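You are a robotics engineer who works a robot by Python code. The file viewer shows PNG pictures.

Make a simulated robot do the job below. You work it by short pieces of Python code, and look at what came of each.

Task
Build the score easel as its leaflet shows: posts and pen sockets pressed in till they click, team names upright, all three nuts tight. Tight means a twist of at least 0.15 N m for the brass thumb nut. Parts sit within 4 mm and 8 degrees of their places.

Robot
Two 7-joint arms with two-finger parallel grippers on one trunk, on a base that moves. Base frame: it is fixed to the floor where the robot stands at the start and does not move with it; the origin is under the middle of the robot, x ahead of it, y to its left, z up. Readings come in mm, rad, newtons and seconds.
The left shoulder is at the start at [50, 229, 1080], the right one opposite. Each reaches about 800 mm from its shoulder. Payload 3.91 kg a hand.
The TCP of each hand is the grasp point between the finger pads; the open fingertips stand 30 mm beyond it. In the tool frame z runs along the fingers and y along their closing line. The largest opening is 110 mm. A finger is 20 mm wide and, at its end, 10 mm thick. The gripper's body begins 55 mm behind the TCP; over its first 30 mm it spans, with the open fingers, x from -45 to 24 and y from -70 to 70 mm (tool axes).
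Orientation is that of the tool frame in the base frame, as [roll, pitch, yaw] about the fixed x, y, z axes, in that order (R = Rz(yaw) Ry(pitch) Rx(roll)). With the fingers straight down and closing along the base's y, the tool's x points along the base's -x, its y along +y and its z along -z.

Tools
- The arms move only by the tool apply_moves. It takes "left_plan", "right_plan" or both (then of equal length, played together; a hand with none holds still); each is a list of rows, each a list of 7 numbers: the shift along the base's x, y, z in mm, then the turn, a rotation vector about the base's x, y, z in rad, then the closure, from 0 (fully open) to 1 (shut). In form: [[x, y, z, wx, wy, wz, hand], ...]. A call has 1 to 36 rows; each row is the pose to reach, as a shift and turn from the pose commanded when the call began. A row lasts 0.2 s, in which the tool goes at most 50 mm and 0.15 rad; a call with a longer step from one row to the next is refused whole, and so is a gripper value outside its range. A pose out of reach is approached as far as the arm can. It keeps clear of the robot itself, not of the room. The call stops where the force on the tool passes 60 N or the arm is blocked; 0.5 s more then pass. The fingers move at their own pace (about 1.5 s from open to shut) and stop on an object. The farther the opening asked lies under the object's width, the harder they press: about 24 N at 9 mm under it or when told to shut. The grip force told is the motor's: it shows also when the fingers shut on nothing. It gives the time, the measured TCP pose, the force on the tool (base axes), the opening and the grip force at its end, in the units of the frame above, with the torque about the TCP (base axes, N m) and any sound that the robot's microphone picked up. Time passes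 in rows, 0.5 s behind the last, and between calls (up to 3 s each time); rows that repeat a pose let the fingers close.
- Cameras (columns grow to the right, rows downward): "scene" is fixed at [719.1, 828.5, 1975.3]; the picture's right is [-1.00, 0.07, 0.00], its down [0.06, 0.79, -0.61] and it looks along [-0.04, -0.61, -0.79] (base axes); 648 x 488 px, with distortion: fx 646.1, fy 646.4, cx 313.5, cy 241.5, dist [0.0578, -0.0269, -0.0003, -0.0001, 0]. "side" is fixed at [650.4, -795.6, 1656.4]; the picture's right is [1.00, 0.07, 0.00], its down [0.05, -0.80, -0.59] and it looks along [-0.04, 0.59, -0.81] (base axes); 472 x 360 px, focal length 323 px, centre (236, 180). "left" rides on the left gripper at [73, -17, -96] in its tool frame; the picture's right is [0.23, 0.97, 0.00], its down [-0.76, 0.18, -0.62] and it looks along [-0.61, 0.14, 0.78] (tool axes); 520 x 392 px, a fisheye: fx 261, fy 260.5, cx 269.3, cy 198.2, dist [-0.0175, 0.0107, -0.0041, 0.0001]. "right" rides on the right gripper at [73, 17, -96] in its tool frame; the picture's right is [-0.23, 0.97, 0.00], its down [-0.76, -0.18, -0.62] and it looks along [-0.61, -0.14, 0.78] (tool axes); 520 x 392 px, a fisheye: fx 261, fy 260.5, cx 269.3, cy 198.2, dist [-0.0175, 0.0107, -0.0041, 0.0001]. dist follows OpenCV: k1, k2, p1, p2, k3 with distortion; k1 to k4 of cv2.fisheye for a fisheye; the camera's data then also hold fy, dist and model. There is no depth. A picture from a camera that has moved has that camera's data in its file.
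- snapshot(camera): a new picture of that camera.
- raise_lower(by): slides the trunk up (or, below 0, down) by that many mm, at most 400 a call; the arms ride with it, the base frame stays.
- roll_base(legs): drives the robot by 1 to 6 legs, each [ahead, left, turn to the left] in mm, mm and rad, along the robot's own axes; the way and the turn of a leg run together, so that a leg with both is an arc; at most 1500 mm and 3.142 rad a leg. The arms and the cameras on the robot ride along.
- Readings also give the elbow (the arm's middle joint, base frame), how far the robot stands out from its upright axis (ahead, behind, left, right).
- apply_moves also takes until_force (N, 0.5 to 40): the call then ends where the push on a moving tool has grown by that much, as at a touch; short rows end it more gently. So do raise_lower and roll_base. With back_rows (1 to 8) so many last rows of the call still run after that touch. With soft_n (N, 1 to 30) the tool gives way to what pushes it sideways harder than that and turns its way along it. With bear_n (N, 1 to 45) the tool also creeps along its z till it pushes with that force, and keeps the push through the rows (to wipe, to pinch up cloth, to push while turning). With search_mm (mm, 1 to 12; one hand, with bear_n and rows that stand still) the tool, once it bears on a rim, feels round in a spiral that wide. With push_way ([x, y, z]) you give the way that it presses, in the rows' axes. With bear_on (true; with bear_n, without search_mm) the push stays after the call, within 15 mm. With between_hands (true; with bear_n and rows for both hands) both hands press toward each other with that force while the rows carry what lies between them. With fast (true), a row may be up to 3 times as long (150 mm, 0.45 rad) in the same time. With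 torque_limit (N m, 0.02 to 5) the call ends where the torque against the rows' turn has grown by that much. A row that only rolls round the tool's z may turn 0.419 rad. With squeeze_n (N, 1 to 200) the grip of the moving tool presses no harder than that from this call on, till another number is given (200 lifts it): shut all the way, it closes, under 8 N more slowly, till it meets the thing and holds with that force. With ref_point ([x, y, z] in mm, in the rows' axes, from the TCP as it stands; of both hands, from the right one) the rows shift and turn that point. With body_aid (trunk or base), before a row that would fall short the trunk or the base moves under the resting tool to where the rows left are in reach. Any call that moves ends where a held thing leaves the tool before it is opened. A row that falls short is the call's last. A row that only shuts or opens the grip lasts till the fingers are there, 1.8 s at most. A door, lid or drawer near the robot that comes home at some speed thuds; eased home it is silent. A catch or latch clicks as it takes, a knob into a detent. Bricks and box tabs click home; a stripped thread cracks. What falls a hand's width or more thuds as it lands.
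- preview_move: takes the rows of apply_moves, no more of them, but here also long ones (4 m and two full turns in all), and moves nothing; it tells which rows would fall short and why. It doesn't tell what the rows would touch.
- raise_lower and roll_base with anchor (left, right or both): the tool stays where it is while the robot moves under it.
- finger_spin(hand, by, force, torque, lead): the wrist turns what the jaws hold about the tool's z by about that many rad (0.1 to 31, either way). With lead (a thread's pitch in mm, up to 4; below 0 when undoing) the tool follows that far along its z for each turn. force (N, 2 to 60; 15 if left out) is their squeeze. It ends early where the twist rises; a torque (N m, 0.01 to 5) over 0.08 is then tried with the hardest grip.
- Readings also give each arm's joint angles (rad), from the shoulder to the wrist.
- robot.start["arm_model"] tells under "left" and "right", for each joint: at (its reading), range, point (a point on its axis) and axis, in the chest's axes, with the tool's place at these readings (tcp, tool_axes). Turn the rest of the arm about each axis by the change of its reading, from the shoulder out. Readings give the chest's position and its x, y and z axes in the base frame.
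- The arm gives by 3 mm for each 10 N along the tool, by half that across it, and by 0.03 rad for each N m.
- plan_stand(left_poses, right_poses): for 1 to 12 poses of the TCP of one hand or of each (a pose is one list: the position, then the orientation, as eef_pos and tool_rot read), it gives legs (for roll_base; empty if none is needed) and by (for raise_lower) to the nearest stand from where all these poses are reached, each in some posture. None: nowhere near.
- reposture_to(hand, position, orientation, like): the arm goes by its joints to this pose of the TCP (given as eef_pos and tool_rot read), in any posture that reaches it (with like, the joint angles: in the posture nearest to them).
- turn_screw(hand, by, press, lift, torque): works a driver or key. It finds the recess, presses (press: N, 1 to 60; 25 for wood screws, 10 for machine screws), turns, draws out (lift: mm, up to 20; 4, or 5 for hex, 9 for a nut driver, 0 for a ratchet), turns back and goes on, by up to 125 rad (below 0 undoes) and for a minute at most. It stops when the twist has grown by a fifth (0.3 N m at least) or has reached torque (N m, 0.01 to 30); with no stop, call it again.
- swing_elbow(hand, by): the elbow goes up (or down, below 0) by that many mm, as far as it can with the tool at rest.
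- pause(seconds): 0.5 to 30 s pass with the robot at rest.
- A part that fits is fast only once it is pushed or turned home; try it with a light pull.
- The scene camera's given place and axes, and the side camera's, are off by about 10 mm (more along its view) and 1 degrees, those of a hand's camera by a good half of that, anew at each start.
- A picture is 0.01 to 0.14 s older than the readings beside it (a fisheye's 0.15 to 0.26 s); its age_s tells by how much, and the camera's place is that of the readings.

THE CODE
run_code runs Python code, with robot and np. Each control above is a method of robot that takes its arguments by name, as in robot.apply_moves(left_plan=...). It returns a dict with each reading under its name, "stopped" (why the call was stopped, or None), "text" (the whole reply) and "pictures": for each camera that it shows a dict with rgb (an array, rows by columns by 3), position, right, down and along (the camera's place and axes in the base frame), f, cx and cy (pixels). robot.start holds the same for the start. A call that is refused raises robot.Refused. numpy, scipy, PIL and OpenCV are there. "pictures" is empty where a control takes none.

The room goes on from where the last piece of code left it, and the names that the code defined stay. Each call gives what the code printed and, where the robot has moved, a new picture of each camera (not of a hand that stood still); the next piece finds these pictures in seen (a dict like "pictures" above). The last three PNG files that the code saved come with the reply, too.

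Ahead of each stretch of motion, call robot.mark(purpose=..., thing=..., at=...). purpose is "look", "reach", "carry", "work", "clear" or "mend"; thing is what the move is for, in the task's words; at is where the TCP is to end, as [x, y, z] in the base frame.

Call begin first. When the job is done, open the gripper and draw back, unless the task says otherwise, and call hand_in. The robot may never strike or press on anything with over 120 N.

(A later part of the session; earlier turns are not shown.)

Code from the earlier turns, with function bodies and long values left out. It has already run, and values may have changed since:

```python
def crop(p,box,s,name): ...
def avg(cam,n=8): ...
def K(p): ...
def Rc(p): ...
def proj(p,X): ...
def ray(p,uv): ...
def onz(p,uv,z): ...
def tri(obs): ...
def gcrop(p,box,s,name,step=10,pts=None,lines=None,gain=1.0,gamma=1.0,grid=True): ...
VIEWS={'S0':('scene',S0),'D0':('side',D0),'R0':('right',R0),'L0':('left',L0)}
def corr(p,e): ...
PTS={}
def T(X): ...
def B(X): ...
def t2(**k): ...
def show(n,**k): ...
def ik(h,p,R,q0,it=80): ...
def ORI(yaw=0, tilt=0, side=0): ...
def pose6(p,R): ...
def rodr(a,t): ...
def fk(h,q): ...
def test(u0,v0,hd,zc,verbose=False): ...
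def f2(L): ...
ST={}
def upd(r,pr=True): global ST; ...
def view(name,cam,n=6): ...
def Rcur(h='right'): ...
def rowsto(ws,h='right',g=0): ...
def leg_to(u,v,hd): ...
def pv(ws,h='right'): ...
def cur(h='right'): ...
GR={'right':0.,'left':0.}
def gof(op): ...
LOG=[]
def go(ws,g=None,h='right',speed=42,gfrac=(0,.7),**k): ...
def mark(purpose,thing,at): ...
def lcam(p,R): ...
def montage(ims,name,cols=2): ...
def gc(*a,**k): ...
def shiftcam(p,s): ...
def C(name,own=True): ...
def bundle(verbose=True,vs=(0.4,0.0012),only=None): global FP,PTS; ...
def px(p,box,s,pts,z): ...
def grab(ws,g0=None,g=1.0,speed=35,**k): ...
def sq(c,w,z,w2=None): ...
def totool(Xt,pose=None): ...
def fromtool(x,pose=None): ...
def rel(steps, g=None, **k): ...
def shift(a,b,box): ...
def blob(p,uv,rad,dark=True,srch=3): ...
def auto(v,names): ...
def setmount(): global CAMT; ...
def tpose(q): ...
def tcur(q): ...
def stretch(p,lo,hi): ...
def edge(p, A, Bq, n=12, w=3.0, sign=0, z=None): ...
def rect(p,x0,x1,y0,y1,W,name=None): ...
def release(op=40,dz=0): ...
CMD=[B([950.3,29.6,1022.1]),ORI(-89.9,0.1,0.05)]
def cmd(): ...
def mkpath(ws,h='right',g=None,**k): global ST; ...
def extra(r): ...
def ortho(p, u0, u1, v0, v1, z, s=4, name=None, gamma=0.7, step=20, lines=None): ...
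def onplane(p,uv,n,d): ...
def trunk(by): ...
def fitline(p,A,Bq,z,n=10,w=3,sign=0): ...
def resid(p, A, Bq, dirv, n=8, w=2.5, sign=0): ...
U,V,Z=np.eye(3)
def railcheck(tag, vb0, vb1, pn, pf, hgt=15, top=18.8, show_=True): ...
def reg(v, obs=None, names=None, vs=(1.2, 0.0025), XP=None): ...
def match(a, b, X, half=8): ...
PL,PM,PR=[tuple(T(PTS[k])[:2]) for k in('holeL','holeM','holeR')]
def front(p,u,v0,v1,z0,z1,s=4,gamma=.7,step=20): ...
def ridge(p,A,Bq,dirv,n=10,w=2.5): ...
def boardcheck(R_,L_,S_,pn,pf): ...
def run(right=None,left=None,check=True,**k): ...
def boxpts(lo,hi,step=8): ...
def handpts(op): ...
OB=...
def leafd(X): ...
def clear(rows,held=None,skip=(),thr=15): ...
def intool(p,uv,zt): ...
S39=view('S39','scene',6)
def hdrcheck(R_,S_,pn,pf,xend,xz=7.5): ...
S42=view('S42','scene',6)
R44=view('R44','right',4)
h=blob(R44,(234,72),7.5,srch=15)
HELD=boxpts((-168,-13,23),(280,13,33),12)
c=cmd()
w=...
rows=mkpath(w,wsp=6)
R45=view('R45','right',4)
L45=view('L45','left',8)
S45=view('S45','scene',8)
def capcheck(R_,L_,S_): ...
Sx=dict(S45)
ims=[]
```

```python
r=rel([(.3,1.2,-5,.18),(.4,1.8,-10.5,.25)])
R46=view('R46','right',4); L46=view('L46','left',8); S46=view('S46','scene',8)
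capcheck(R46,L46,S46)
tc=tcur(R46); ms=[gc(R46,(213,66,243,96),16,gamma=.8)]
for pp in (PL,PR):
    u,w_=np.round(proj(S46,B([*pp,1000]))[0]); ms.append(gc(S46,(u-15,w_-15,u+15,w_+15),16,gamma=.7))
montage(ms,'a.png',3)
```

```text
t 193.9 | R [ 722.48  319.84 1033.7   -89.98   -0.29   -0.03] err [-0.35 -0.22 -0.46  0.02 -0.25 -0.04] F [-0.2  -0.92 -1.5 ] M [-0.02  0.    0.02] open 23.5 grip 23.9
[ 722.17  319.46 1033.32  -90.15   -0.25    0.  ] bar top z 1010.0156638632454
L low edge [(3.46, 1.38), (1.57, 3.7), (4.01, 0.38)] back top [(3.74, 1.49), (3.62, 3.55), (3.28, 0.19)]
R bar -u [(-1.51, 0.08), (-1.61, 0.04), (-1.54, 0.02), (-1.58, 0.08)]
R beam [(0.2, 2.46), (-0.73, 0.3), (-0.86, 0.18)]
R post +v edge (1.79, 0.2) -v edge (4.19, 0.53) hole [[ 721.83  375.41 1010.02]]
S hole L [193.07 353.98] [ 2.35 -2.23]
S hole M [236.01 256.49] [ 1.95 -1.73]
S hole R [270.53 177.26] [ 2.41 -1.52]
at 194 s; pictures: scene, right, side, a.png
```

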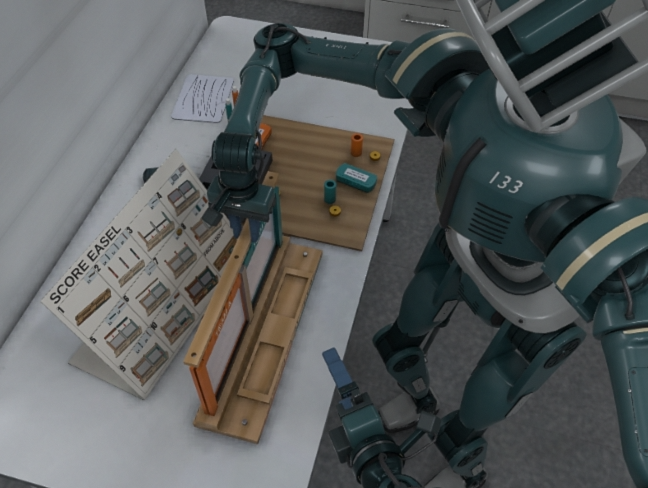

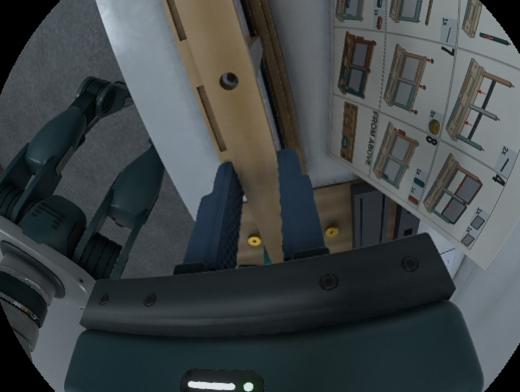

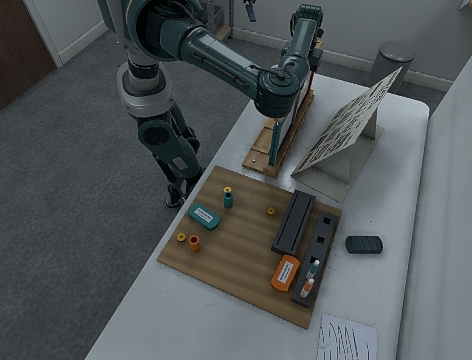

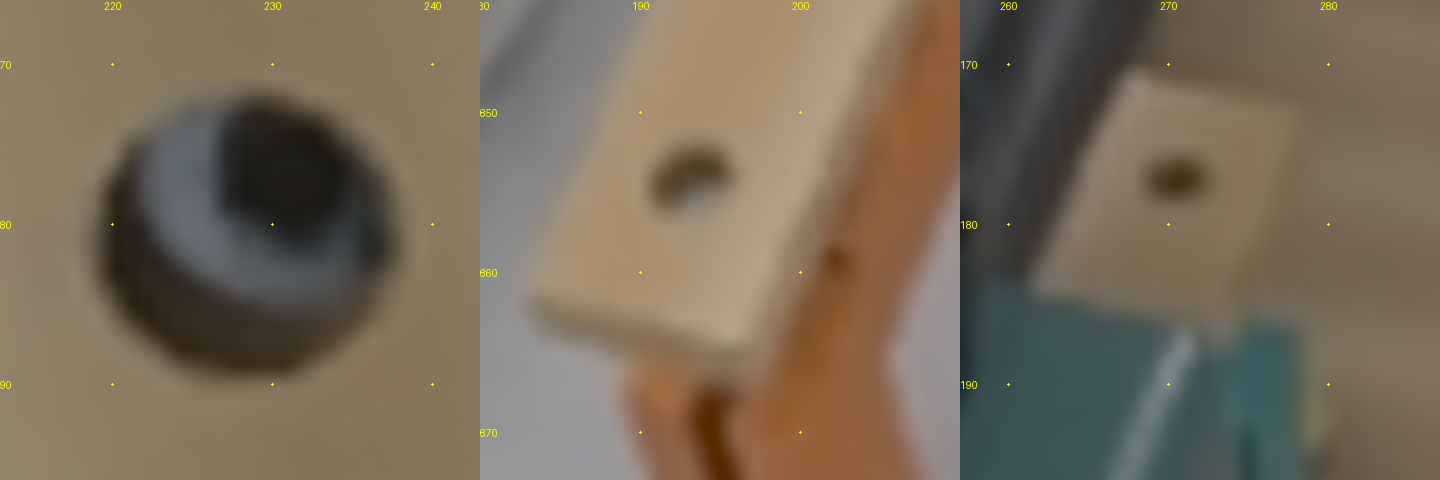

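```python
r=rel([(0,0,-z,-.03) for z in range(2,34,2)],until_force=4)
L47=view('L47','left',6); R47=view('R47','right',3)
gcrop(L47,(225,10,295,240),5.5,'b.png',gamma=.8)
```

```text
t 197.4 | R [ 722.16  321.   1009.9   -89.98   -0.29    0.09] err [-0.66  0.95  0.    0.05 -0.25  0.09] F [-1.02  0.48  0.6 ] M [-0.02  0.    0.01] open 23.5 grip 23.6
   >> stopped in row 15 (right hand): the force on the tool changed by as much as was asked; the commanded pose now lies on the row's line, as far along as the tool got
at 197 s; pictures: scene, right, side, b.png
```

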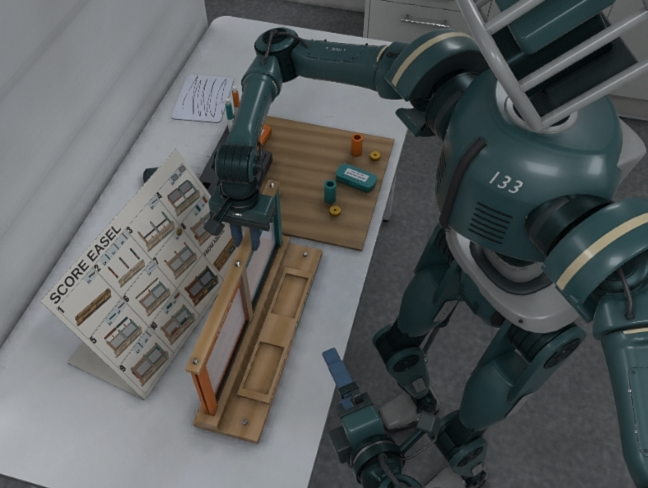

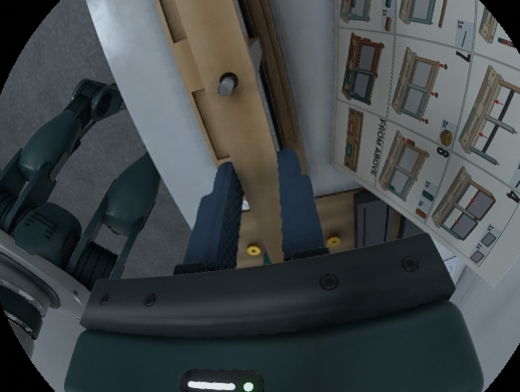

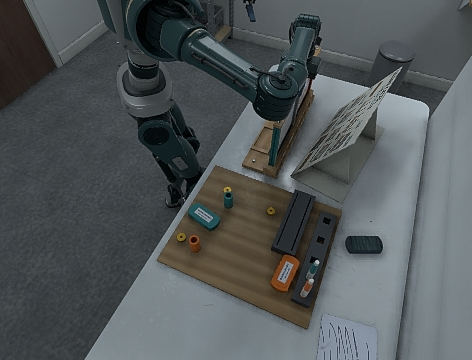

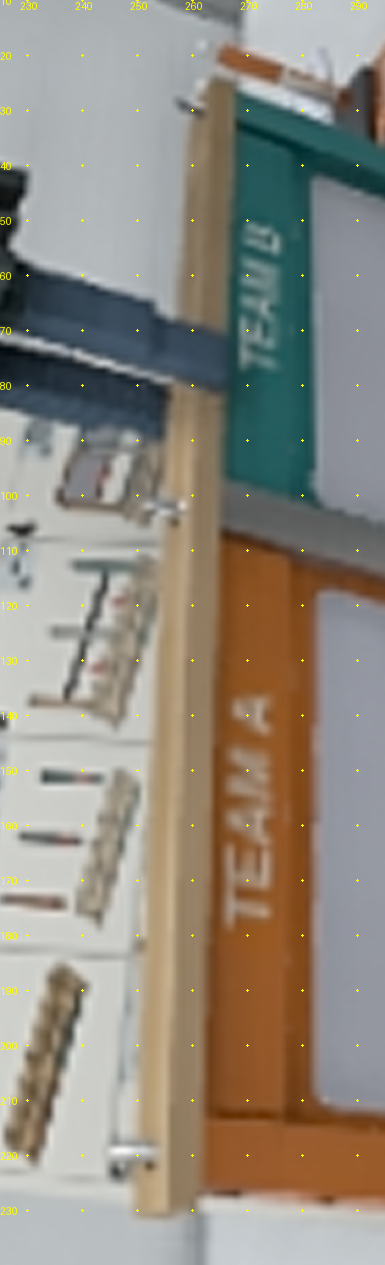

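```python
OB['easel']=((710,154,790),(736,596,989))
c=cmd(); mark('clear','cap bar',(c[0],c[1],1050))
release(42)
n3=T(PTS['nut3'])
w=[(c[0],c[1],1040,-88),(745,200,1058,-70),(775,40,1010,-45),(n3[0],n3[1],890,-30),(n3[0],n3[1],830,-30)]
rows=mkpath(w,g=gof(42)); clear(rows,thr=20)
mark('reach','brass thumb nut',(n3[0],n3[1],792))
r=run(rows); print(r['right_joint angles'],T(r['right_elbow']))
R48=view('R48','right',4); tc=tcur(R48); print(tc)
uv=blob(R48,proj(R48,PTS['nut3'])[0],4,srch=6); print(uv,T(onz(R48,[uv],773)))
gcrop(R48,(200,80,320,200),8,'a.png',gamma=.7,pts=[PTS['nut3']])
```

```text
t 198.2 | R [ 722.16  321.   1009.9   -89.98   -0.29    0.09] err [-0.66  0.95  0.    0.05 -0.25  0.09] F [ 0.47  0.17 -0.2 ] M [-0.01  0.03  0.03] open 42.4 grip 0.1
rows 15 close: {('hand', 'easel'): (7.8, 0.0)}
t 201.7 | R [782.76  -1.31 829.   -29.87   0.06   0.09] err [ 0.78 -1.54 -0.88  0.11  0.05  0.08] F [ 0.48 -0.15 -0.3 ] M [ 0.02 -0.02 -0.01] open 42.4 grip 0.1
[0.916, 1.618, -1.789, 1.742, -1.726, 0.709, -1.696] [ 652.42 -143.66 1248.7 ]
[782.48  -2.54 828.44 -30.1   -0.05   0.1 ]
(261.94587884806356, 144.3200099304866) [[780.86   0.28 773.  ]]
at 202 s; pictures: scene, right, side, a.png
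```

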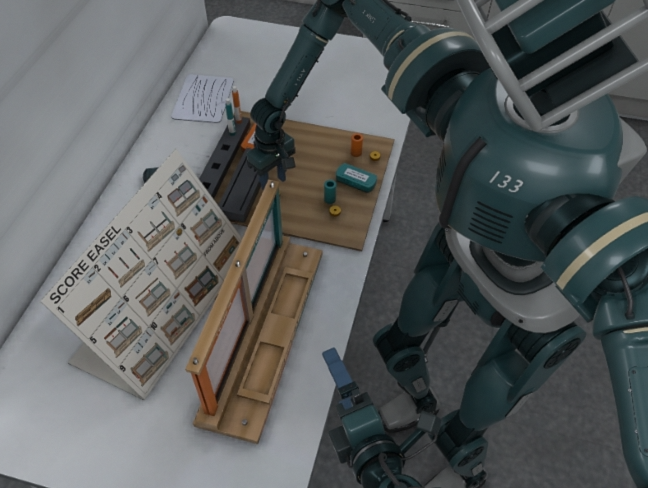

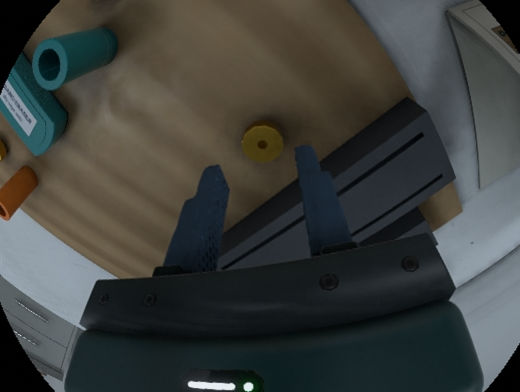

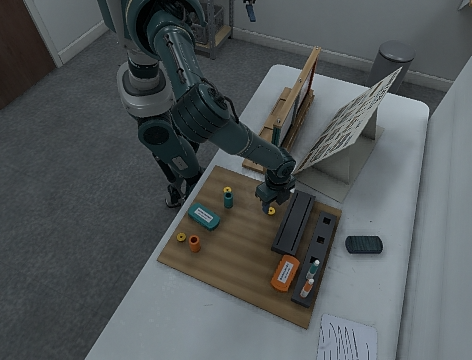

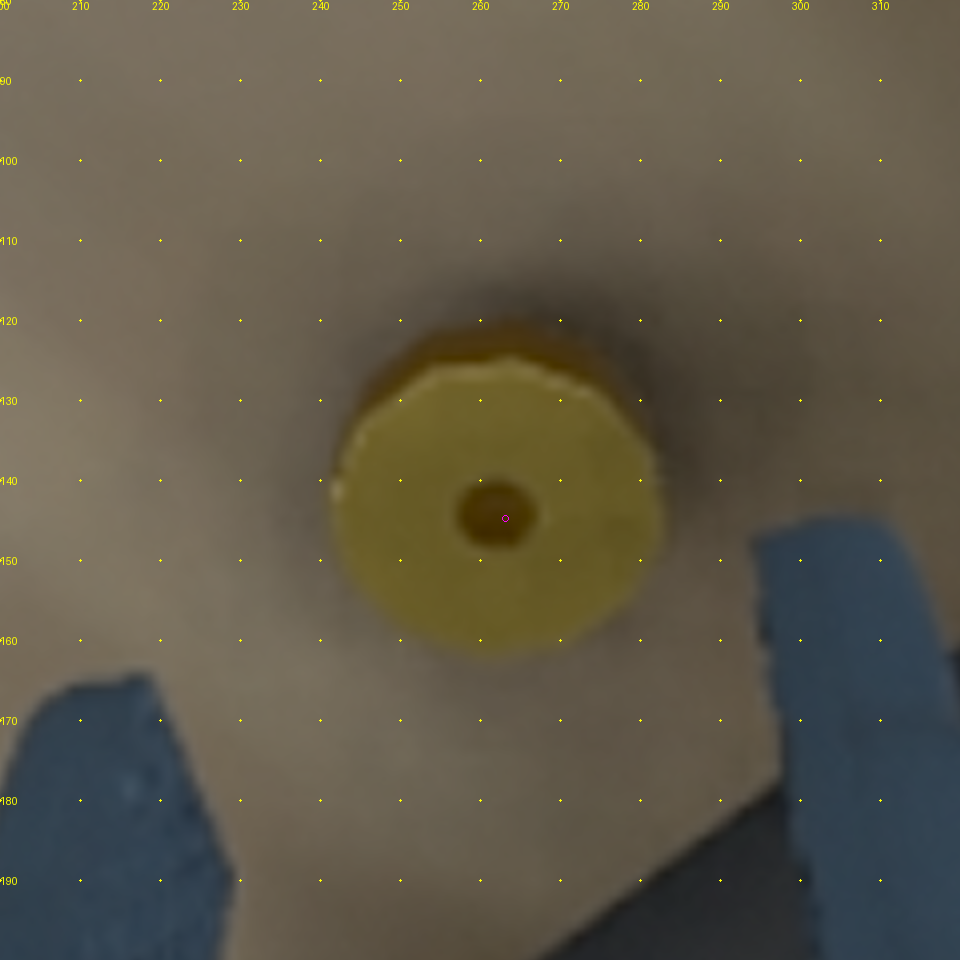

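```python
r=grab([(781.1,0.4,812,-30),(781.1,0.4,792.5,-30)],g0=gof(38),speed=25)
assert 24<r['right_opening']<30
R49=view('R49','right',4); print(tcur(R49))
uv=blob(R49,(254,178),5,srch=10); print(uv,intool(R49,[uv],19.3))
HELD=boxpts((-14,-14,19),(14,14,34))
c=cmd(); mark('carry','brass thumb nut',(PM[0],PM[1],1030))
w=[(c[0],c[1],840,-30),(770,40,1000,-30),(740,170,1068,-30),(PM[0],PM[1]-20,1070,-30),(PM[0]-.3,PM[1]+.5,1061,-30)]
rows=mkpath(w); clear(rows,HELD,skip=('table',),thr=20)
r=run(rows); print(r['right_joint angles'],T(r['right_elbow']))
R50=view('R50','right',4); print(tcur(R50))
gcrop(R50,(200,80,320,220),8,'a.png',gamma=.7,pts=B([[*PM,999.5],[*PM,988]]))
```

```text
t 203.6 | R [781.64  -0.87 791.5  -30.04   0.06   0.09] err [ 0.54 -1.27 -1.   -0.04  0.06  0.09] F [-0.38  0.18  1.6 ] M [ 0.   -0.01  0.01] open 25.9 grip 24.3
[781.87  -1.14 791.49 -30.06  -0.02   0.04]
(258.8558673469388, 178.97248542274053) [[ 0.06 -0.32 19.3 ]]
rows 16 close: {('hand', 'rackB'): (13.3, 0.5), ('held', 'rackB'): (14.8, 1.0)}
t 207.3 | R [ 722.37  373.61 1057.6   -30.04    0.06    0.09] err [-0.26 -1.07 -2.99 -0.04  0.05  0.08] F [-0.31 -0.32 -0.6 ] M [0.01 0.01 0.  ] open 25.9 grip 24.1
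[1.335, 0.812, -1.288, 1.841, -1.7, 1.717, -0.888] [ 751.8    77.77 1208.1 ]
[ 722.57  371.96 1058.81  -30.08   -0.02   -0.02]
at 207 s; pictures: scene, right, side, a.png
```

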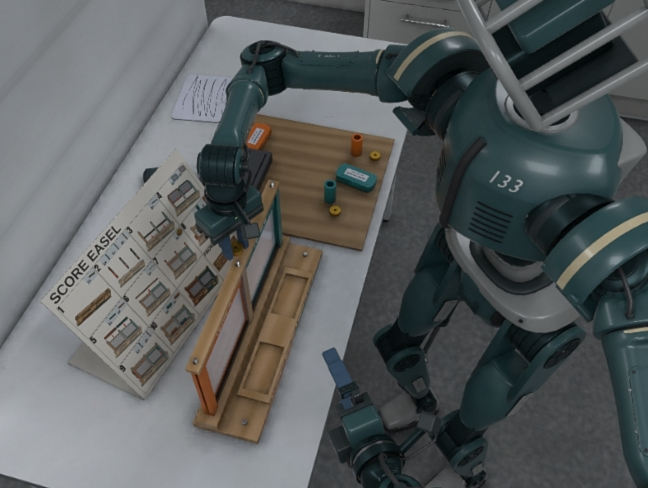

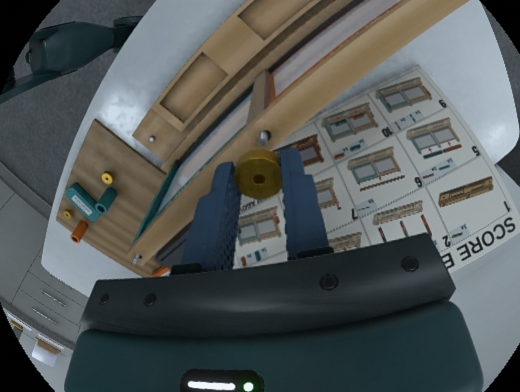

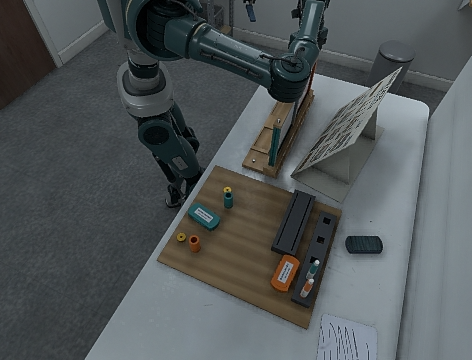

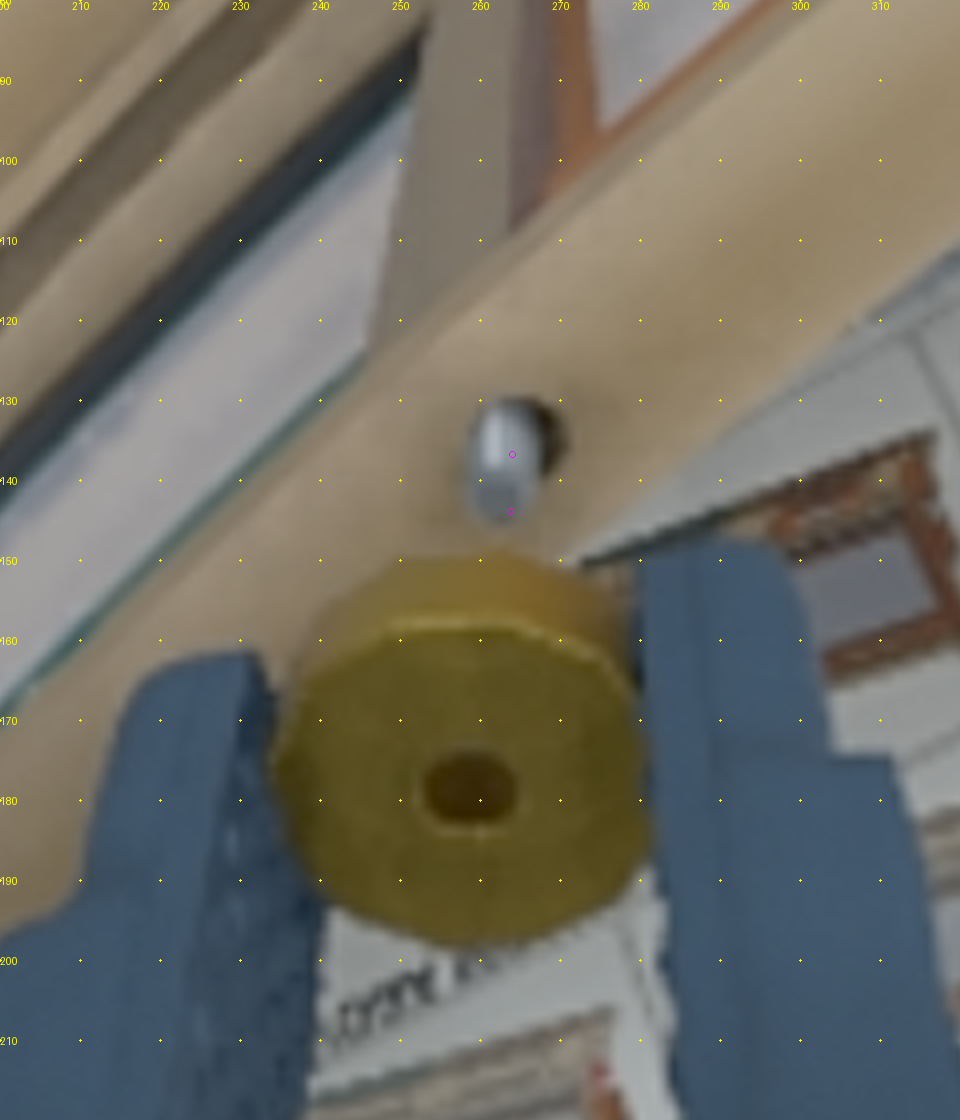

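```python
R50=reg('R50',obs=dict(pegR=blob(R50,proj(R50,PTS['pegR'])[0],2.3,dark=False)),names=['nut2','sockT'])
tc=tcur(R50); s=T(onz(R50,[(262.6,141.8)],999.5))[0]; print(tc,s,s-tc[:3],cmd())
```

```text
R50 nut2 [106.4 178.4] [-0.36 -0.16]
R50 sockT [100.5 208.5] [-0.44 -0.32]
R50 reg [ 0.95  0.18 -0.02] [-0.04  0.04  0.02] res [-0.2 -0.  -0.1  0.1  0.3 -0. ]
[ 723.43  372.58 1059.    -30.07    0.03    0.01] [722.18 375.45 999.5 ] [ -1.25   2.87 -59.5 ] [ 722.63  374.68 1060.59  -30.01    0.01    0.01]
at 207 s; pictures: none, as the robot has not moved
```

```python
dx,dy=-1.0,2.2
r=rel([(dx*.6,dy*.6,-6),(dx,dy,-14),(dx,dy,-21)]+[(dx,dy,-z) for z in range(24,42,2)],until_force=4)
R51=view('R51','right',4); L51=view('L51','left',6); print(tcur(R51))
montage([gc(R51,(215,120,305,210),7,gamma=.7,pts=B([[*PM,999.5],[*PM,988]])),gc(L51,(230,80,275,125),14,gamma=.8)],'a.png')
```

```text
t 209.8 | R [ 722.72  376.18 1031.5   -30.04    0.06   -0.03] err [ 1.09 -0.7  -0.01 -0.04  0.05 -0.04] F [ 0.26 -0.44  0.4 ] M [0.01 0.01 0.02] open 25.9 grip 24.3
   >> stopped in row 9 (right hand): the force on the tool changed by as much as was asked; the commanded pose now lies on the row's line, as far along as the tool got
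[ 721.68  376.4  1031.62  -29.99   -0.08    0.01]
at 210 s; pictures: scene, right, side, a.png
```

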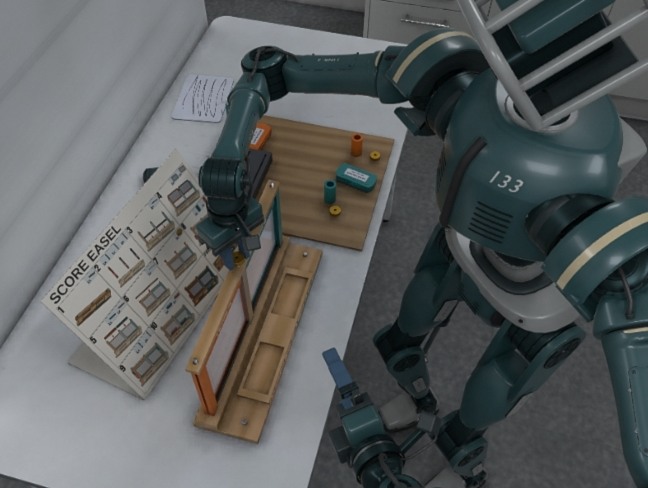

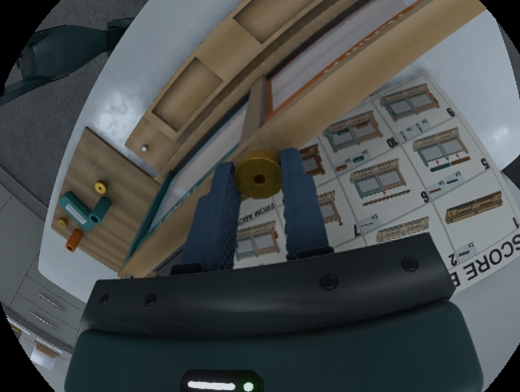

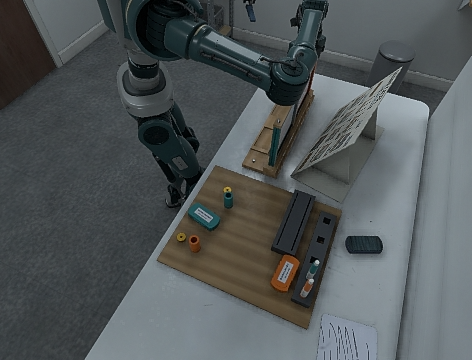

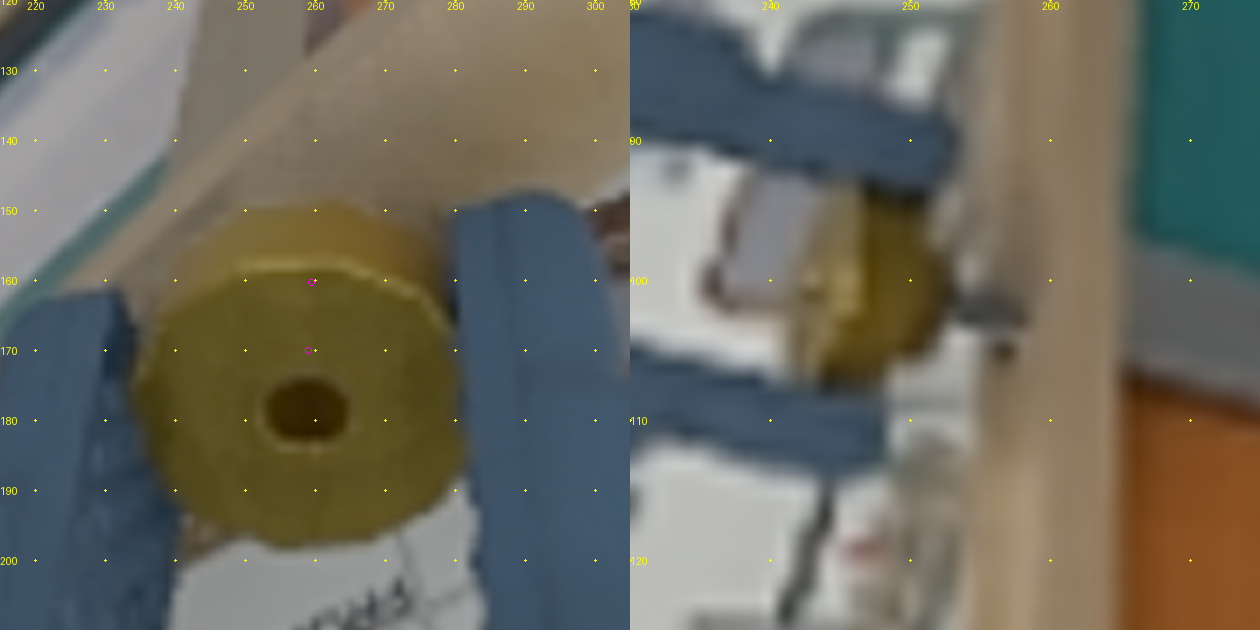

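```python
def postloc(p,pp):
    a=resid(p,(pp[0]-10,pp[1]-10,900),(pp[0]-10,pp[1]-10,960),V,10,3); b=resid(p,(pp[0]-10,pp[1]+10,900),(pp[0]-10,pp[1]+10,960),V,10,3)
    c_=resid(p,(pp[0]-12,pp[1]+25,978),(pp[0]-12,pp[1]+70,978),U,10,3); d=resid(p,(pp[0]+12,pp[1]+40,988),(pp[0]+12,pp[1]+80,988),U,10,3); e=resid(p,(pp[0]-12,pp[1]-70,978),(pp[0]-12,pp[1]-40,978),U,10,3)
    print('tcp',tcur(p)[:3],'post v',a,b,'cap u',c_,d,e)
postloc(R50,PM); postloc(R51,PM)
print(blob(R51,(258.9,179),5))
```

```text
tcp [ 723.43  372.58 1059.  ] post v (0.41, 0.16) (0.0, 0.39) cap u (-1.14, 0.13) (0.4, 0.17) (-1.47, 0.15)
tcp [ 721.68  376.4  1031.62] post v (-2.53, 0.39) (-1.71, 0.72) cap u (-1.18, 0.1) (-0.6, 0.75) (-1.45, 0.48)
(258.8347583643123, 178.60594795539035)
at 210 s; pictures: none, as the robot has not moved
```

```python
R51=reg('R51',obs=dict(pegR=blob(R51,proj(R51,PTS['pegR'])[0],2.3,dark=False)),names=['nut2','sockT'])
postloc(R51,PM)
S51=view('S51','scene',8)
def circ(c,r,z,n=24):
    a=np.linspace(0,2*np.pi,n+1); P_=B(np.c_[c[0]+r*np.cos(a),c[1]+r*np.sin(a),np.full(n+1,z)]); return [(P_[i],P_[i+1]) for i in range(n)]
u,w_=np.round(proj(S51,B([*PM,1005]))[0])
montage([gc(S51,(u-15,w_-15,u+15,w_+15),20,gamma=.6,lines=circ(PM,13.3,1012.5)+circ(PM,13.3,999.5)),gc(L51,(234,86,264,116),20,gamma=.8,lines=circ(PM,13.3,1013.5)+circ(PM,13.3,1000.5)+circ(PM,3,989)),
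 gc(R50,(230,60,290,150),6.6,gamma=.7,lines=[(B([713,PM[1]+d,850]),B([713,PM[1]+d,975])) for d in(-10,10)]),gc(R51,(230,60,290,150),6.6,gamma=.7,lines=[(B([713,PM[1]+d,850]),B([713,PM[1]+d,975])) for d in(-10,10)])],'a.png')
```

```text
R51 nut2 [ 99.7 187.9] [-0.64 -0.04]
R51 sockT [ 94.  218.8] [-0.79 -0.33]
R51 reg [1.26 0.17 0.16] [-0.04  0.07  0.02] res [-0.2 -0.1 -0.   0.2  0.3  0. ]
tcp [ 722.87  377.23 1031.65] post v (0.38, 0.34) (0.45, 0.34) cap u (-1.88, 0.04) (0.13, 0.15) (-2.34, 0.08)
at 210 s; pictures: a.png
```

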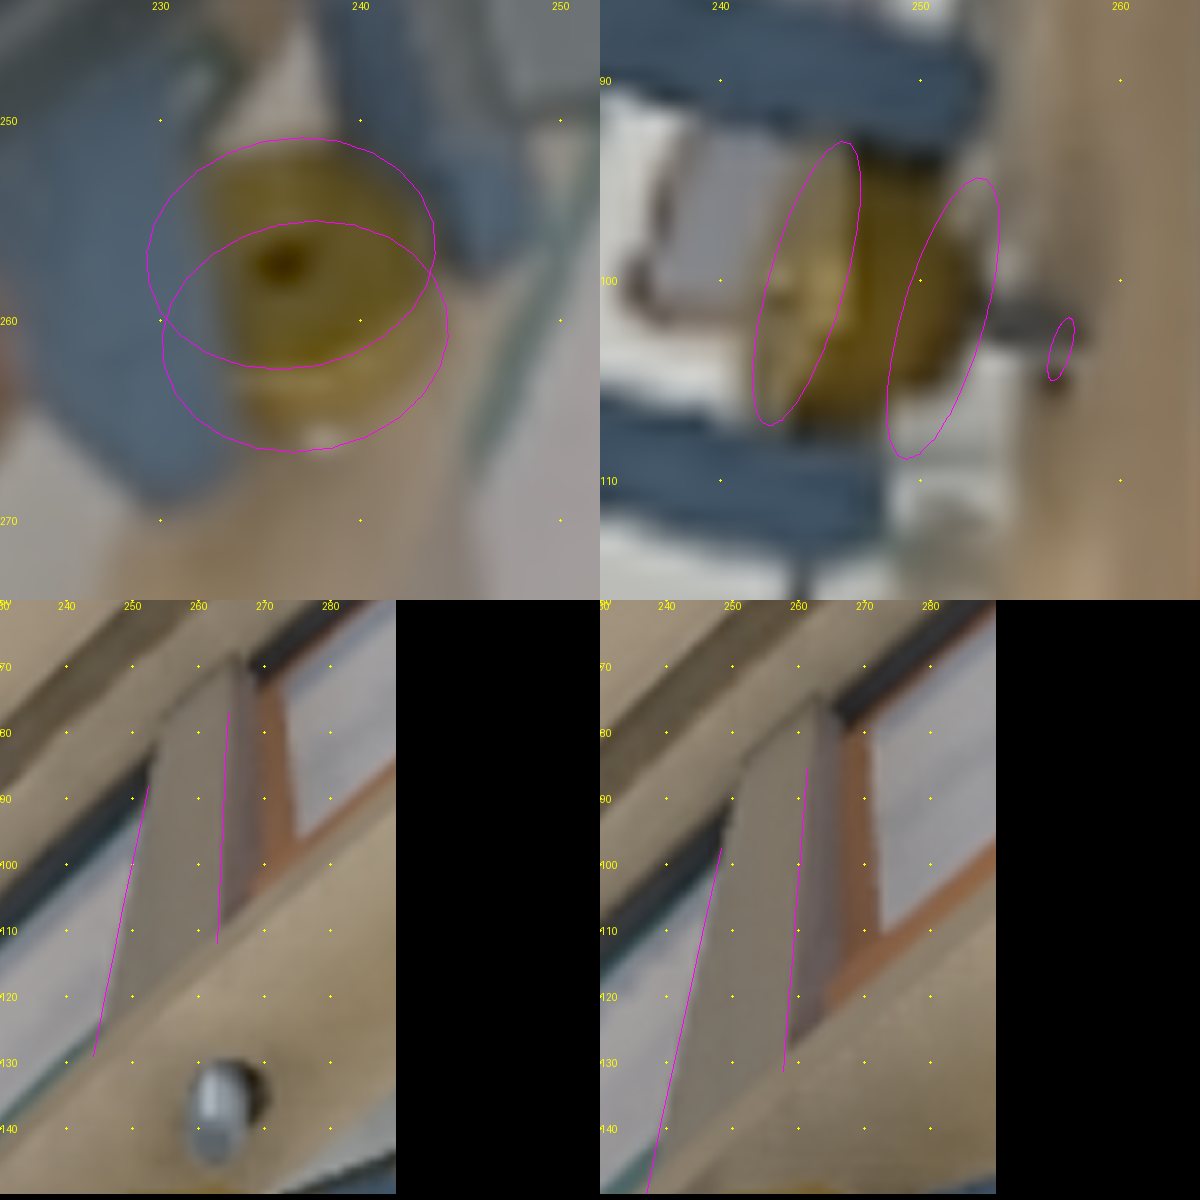

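```python
dx,dy=-0.6,-1.7
r=rel([(dx*.5,dy*.5,.8),(dx,dy,.5),(dx,dy,-1)]+[(dx,dy,-z) for z in range(2,16,2)],until_force=4)
R52=view('R52','right',4); R52=reg('R52',obs=dict(pegR=blob(R52,proj(R52,PTS['pegR'])[0],2.3,dark=False)),names=['nut2','sockT']); postloc(R52,PM)
```

```text
t 211.4 | R [ 720.95  373.73 1031.3   -30.04    0.06   -0.03] err [-0.08 -1.45 -0.   -0.04  0.05 -0.04] F [-1.37  0.25  0.4 ] M [-0.02 -0.02  0.01] open 25.9 grip 23.7
   >> stopped in row 6 (right hand): the force on the tool changed by as much as was asked; the commanded pose now lies on the row's line, as far along as the tool got
R52 nut2 [100.2 187.5] [-0.93  0.14]
R52 sockT [ 94.6 218.6] [-0.95 -0.04]
R52 reg [ 1.77 -0.16  0.08] [-0.02  0.09  0.03] res [-0.2 -0.  -0.1  0.1  0.4 -0.1]
tcp [ 722.45  374.53 1031.29] post v (0.07, 0.36) (0.12, 0.41) cap u (-1.87, 0.04) (0.37, 0.25) (-2.33, 0.08)
at 211 s; pictures: scene, side
```

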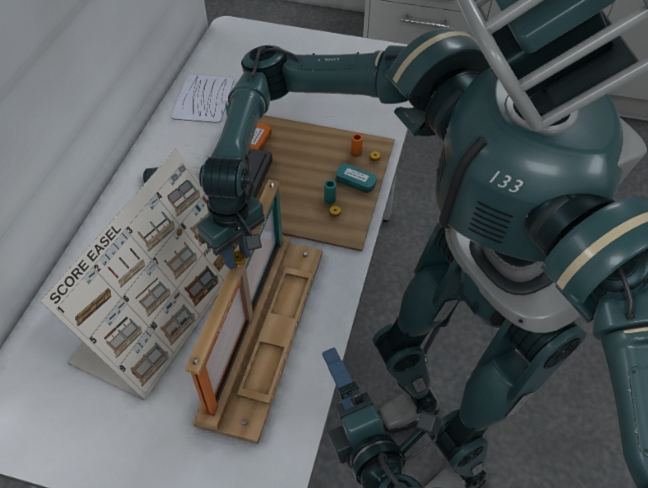

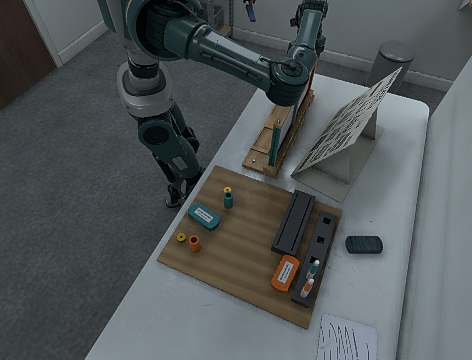

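```python
mark('work','brass thumb nut',(PM[0],PM[1],1020))
print(ST['right_joint angles'])
steps=[(0.1,0.9,0,0),(0.1,0.9,0,0)]+[(0.1,0.9,0,-a) for a in np.arange(1,11)*19.0]
r=rel(steps,bear_n=4); print(r['right_joint angles'])
```

```text
[1.288, 0.81, -1.312, 1.834, -1.745, 1.669, -0.894]
t 214.3 | R [ 721.75  375.94 1030.7   139.68   -0.11   -0.03] err [0. 0. 0. 0. 0. 0.] F [-0.5  -0.08 -0.7 ] M [0. 0. 0.] open 25.9 grip 23.7
[1.114, 0.757, -1.091, 1.833, -1.855, 1.798, 2.398]
at 214 s; pictures: scene, right, side
```

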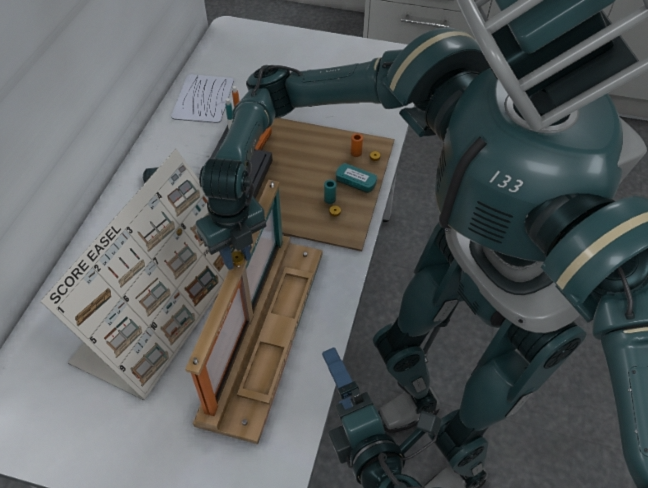

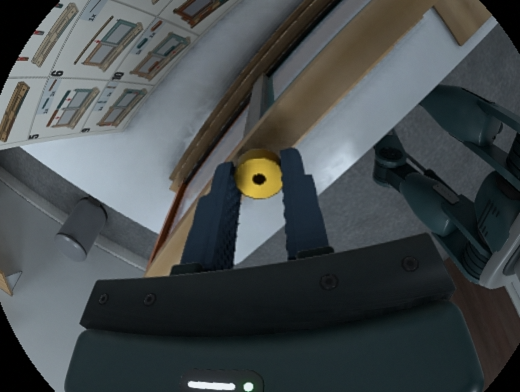

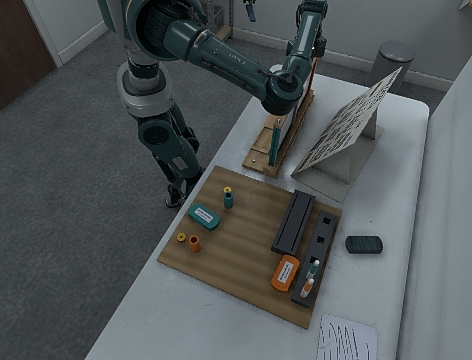

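```python
r=rel([(0,0,z) for z in (1.5,3,4)],until_force=3)
```

```text
t 215.3 | R [ 721.21  375.96 1034.1   139.91   -0.11   -0.09] err [-0.54  0.02 -0.6   0.23  0.   -0.06] F [-0.16  0.15  0.4 ] M [ 0.04 -0.01 -0.01] open 25.9 grip 24.3
at 215 s; pictures: scene, right, side
```

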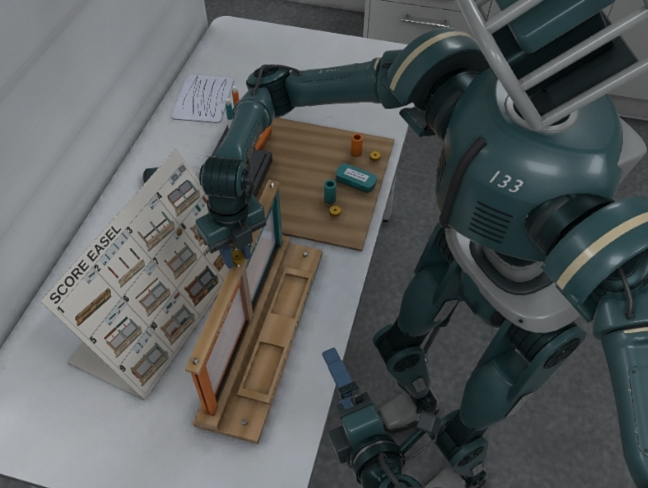

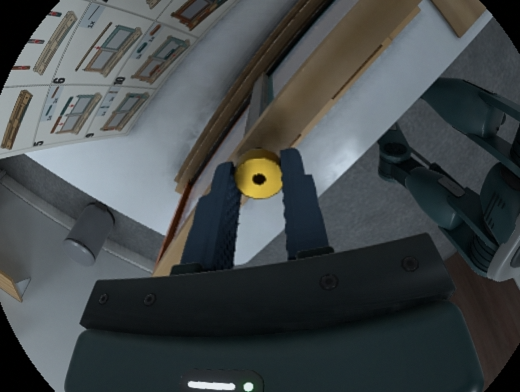

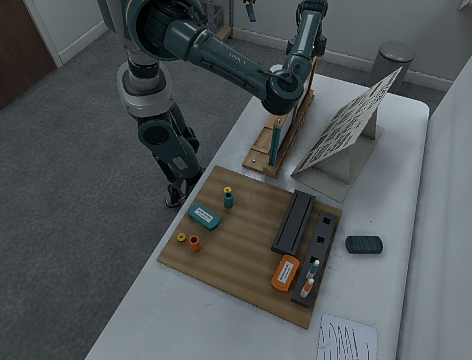

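```python
R53=view('R53','right',4); L53=view('L53','left',8); S53=view('S53','scene',8); tc=tcur(R53); print(tc)
uv=blob(R53,(258.9,179),5); print(uv,intool(R53,[uv],19.3))
print('post',resid(R53,(733,PM[1]-10,880),(733,PM[1]-10,950),V,10,3),resid(R53,(733,PM[1]+10,880),(733,PM[1]+10,950),V,10,3),'cap',resid(R53,(735,PM[1]-70,978),(735,PM[1]-30,978),U,10,3),resid(R53,(711,PM[1]-70,988),(711,PM[1]-30,988),U,10,3))
u,w_=np.round(proj(S53,B([*PM,1005]))[0]); zt=tc[2]-19.3
montage([gc(S53,(u-15,w_-15,u+15,w_+15),20,gamma=.6,lines=circ(PM,13.3,zt)+circ(PM,3.2,zt)),gc(L53,(234,86,264,116),20,gamma=.8),
 gc(R53,(225,60,305,200),4.2,gamma=.7,lines=[(B([733,PM[1]+d,850]),B([733,PM[1]+d,975])) for d in(-10,10)]),gc(R53,(235,150,285,200),12,gamma=.7)],'a.png')
```

```text
[ 721.51  376.28 1034.07  139.85   -0.02   -0.22]
(258.6390306122449, 178.82892219387756) [[ 0.19 -0.41 19.3 ]]
post (-0.54, 0.33) (-0.31, 1.23) cap (0.54, 0.11) (0.38, 0.13)
at 215 s; pictures: a.png
```

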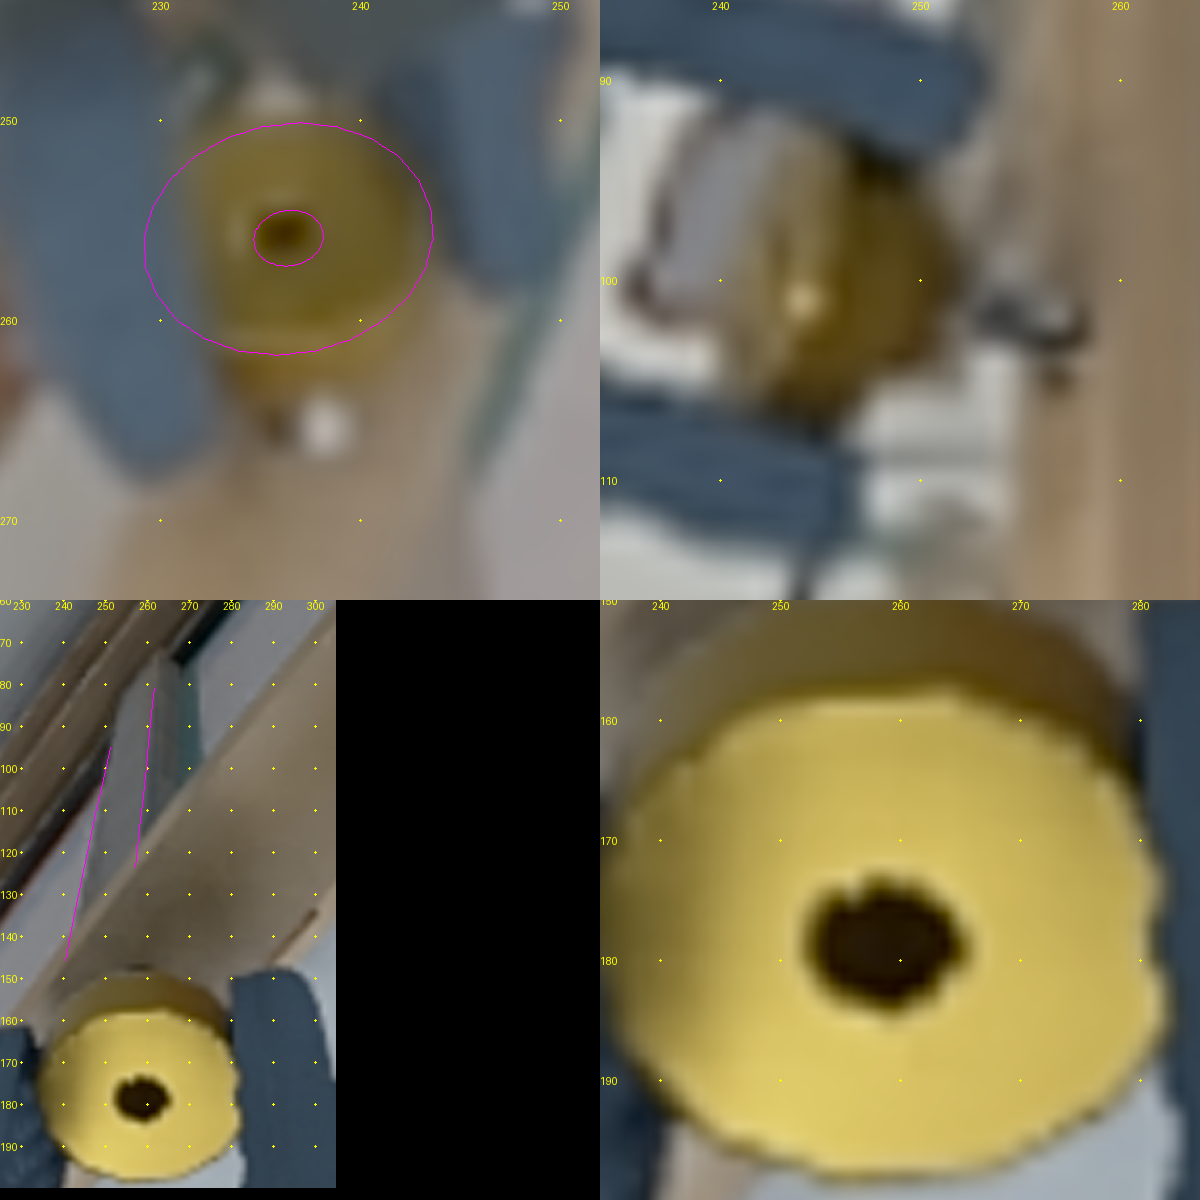

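```python
mark('mend','brass thumb nut',(PM[0],PM[1],1028))
steps=[(0.05*i,-0.07*i,-0.25*i,19.0*i) for i in range(1,11)]
r=rel(steps)
r=run([[0,0,0,0,0,0,1.0]]*3,bear_n=6,search_mm=2.5)
```

```text
t 217.7 | R [ 722.78  375.14 1031.6   -30.16    0.06    0.09] err [ 0.53 -0.1  -0.6   0.16  0.17  0.13] F [ 0.4  -0.81 -0.2 ] M [-0.06 -0.    0.03] open 25.9 grip 24.5
t 220.8 | R [ 723.78  374.12 1024.5   -30.39    0.23   -0.09] err [0. 0. 0. 0. 0. 0.] F [ 0.49 -0.46  0.6 ] M [-0.04 -0.03 -0.02] open 25.9 grip 23.9
   >> the right tool went since the first touch: [0.2, -1.3, -7.6] | stopped in row 3 (right hand): it sank and bears again, or is held from two sides; the commanded pose is now the measured one
at 221 s; pictures: scene, right, side
```

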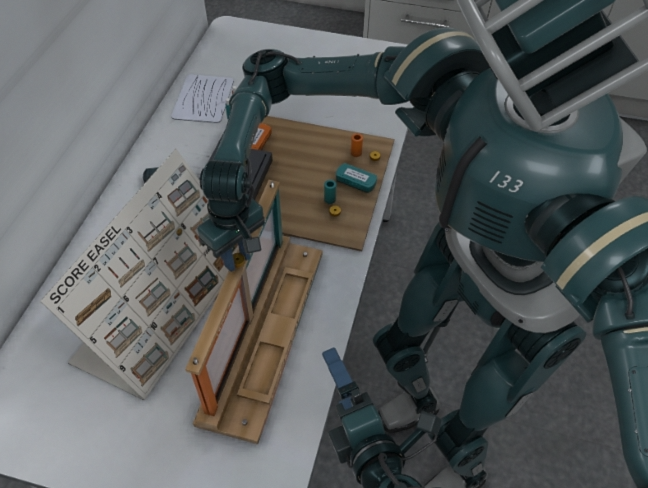

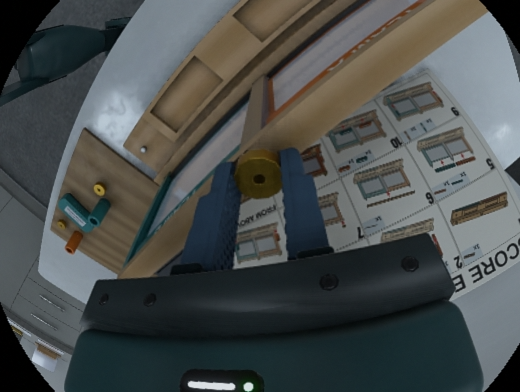

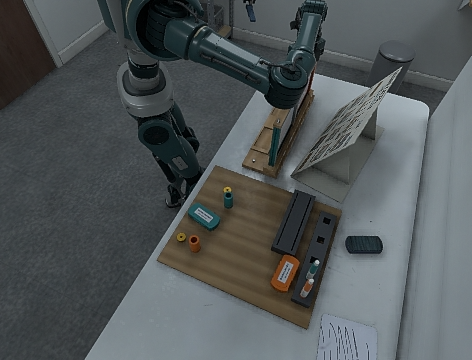

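```python
import inspect
print(cur(), cmd(), GR)
```

```text
[ 723.78  374.12 1024.5   -30.39    0.23   -0.09] [ 723.78  374.12 1024.5   -30.39    0.23   -0.09] {'right': 1.0, 'left': 0.0}
at 221 s; pictures: none, as the robot has not moved
```

```python
mark('work','brass thumb nut on the middle stud',(723.8,374.1,1020.5))
r=robot.finger_spin(hand='right',by=31,torque=0.2,lead=1.0)
upd(r); LOG.append(r); print(r['text']); print(cur())
CMD[0]=np.array(r['right_eef_pos']); CMD[1]=Rcur(); GR['right']=gof(r['right_opening'])
```

```text
t 287.9 stopped None | R [ 722.17  375.35 1019.8 ] F [ 0.86  0.84 -0.5 ] open 41.3 grip 0.1
t: 287.9
left_eef_pos: [644.0, 423.5, 1091.0]
left_tool_rot: [-1.83, -0.136, -2.844]
left_ft_force: [-0.8, 0.0, -0.1]
left_mean force: [-0.11, 0.07, 0.05]
left_torque: [-0.03, -0.01, -0.03]
left_opening: 109.8
left_gripper_force: 0.1
left_joint angles: [0.988, 1.087, -1.192, 1.749, -0.524, 1.061, -2.967]
left_elbow: [301.7, 653.5, 1171.6]
right_eef_pos: [806.8, 107.2, 1019.8]
right_tool_rot: [3.127, -0.007, -1.415]
right_ft_force: [1.1, 0.5, -0.5]
right_mean force: [-0.14, 0.15, 0.04]
right_torque: [-0.02, 0.0, 0.03]
right_opening: 41.3
right_gripper_force: 0.1
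right_joint angles: [0.976, 0.698, -0.93, 1.813, -1.957, 1.892, 2.71]
right_elbow: [711.0, -164.4, 1127.7]
trunk travel left (down, up): [-475.0, 28.0]
robot x, y, heading: [314.3, 122.4, 0.381]
stands out: [513.0, 295.0, 563.0, 489.0]
chest position: [313.2, 123.2, 1255.4]
chest axes: [[0.9269, 0.3753, 0.0], [-0.3753, 0.9269, 0.0], [0.0, 0.0, 1.0]]
stops so far: 1
fingers rolled: 22.515
strokes: 8
[ 722.17  375.35 1019.8   118.82   -0.4     0.84]
at 288 s; pictures: scene, right, side
```

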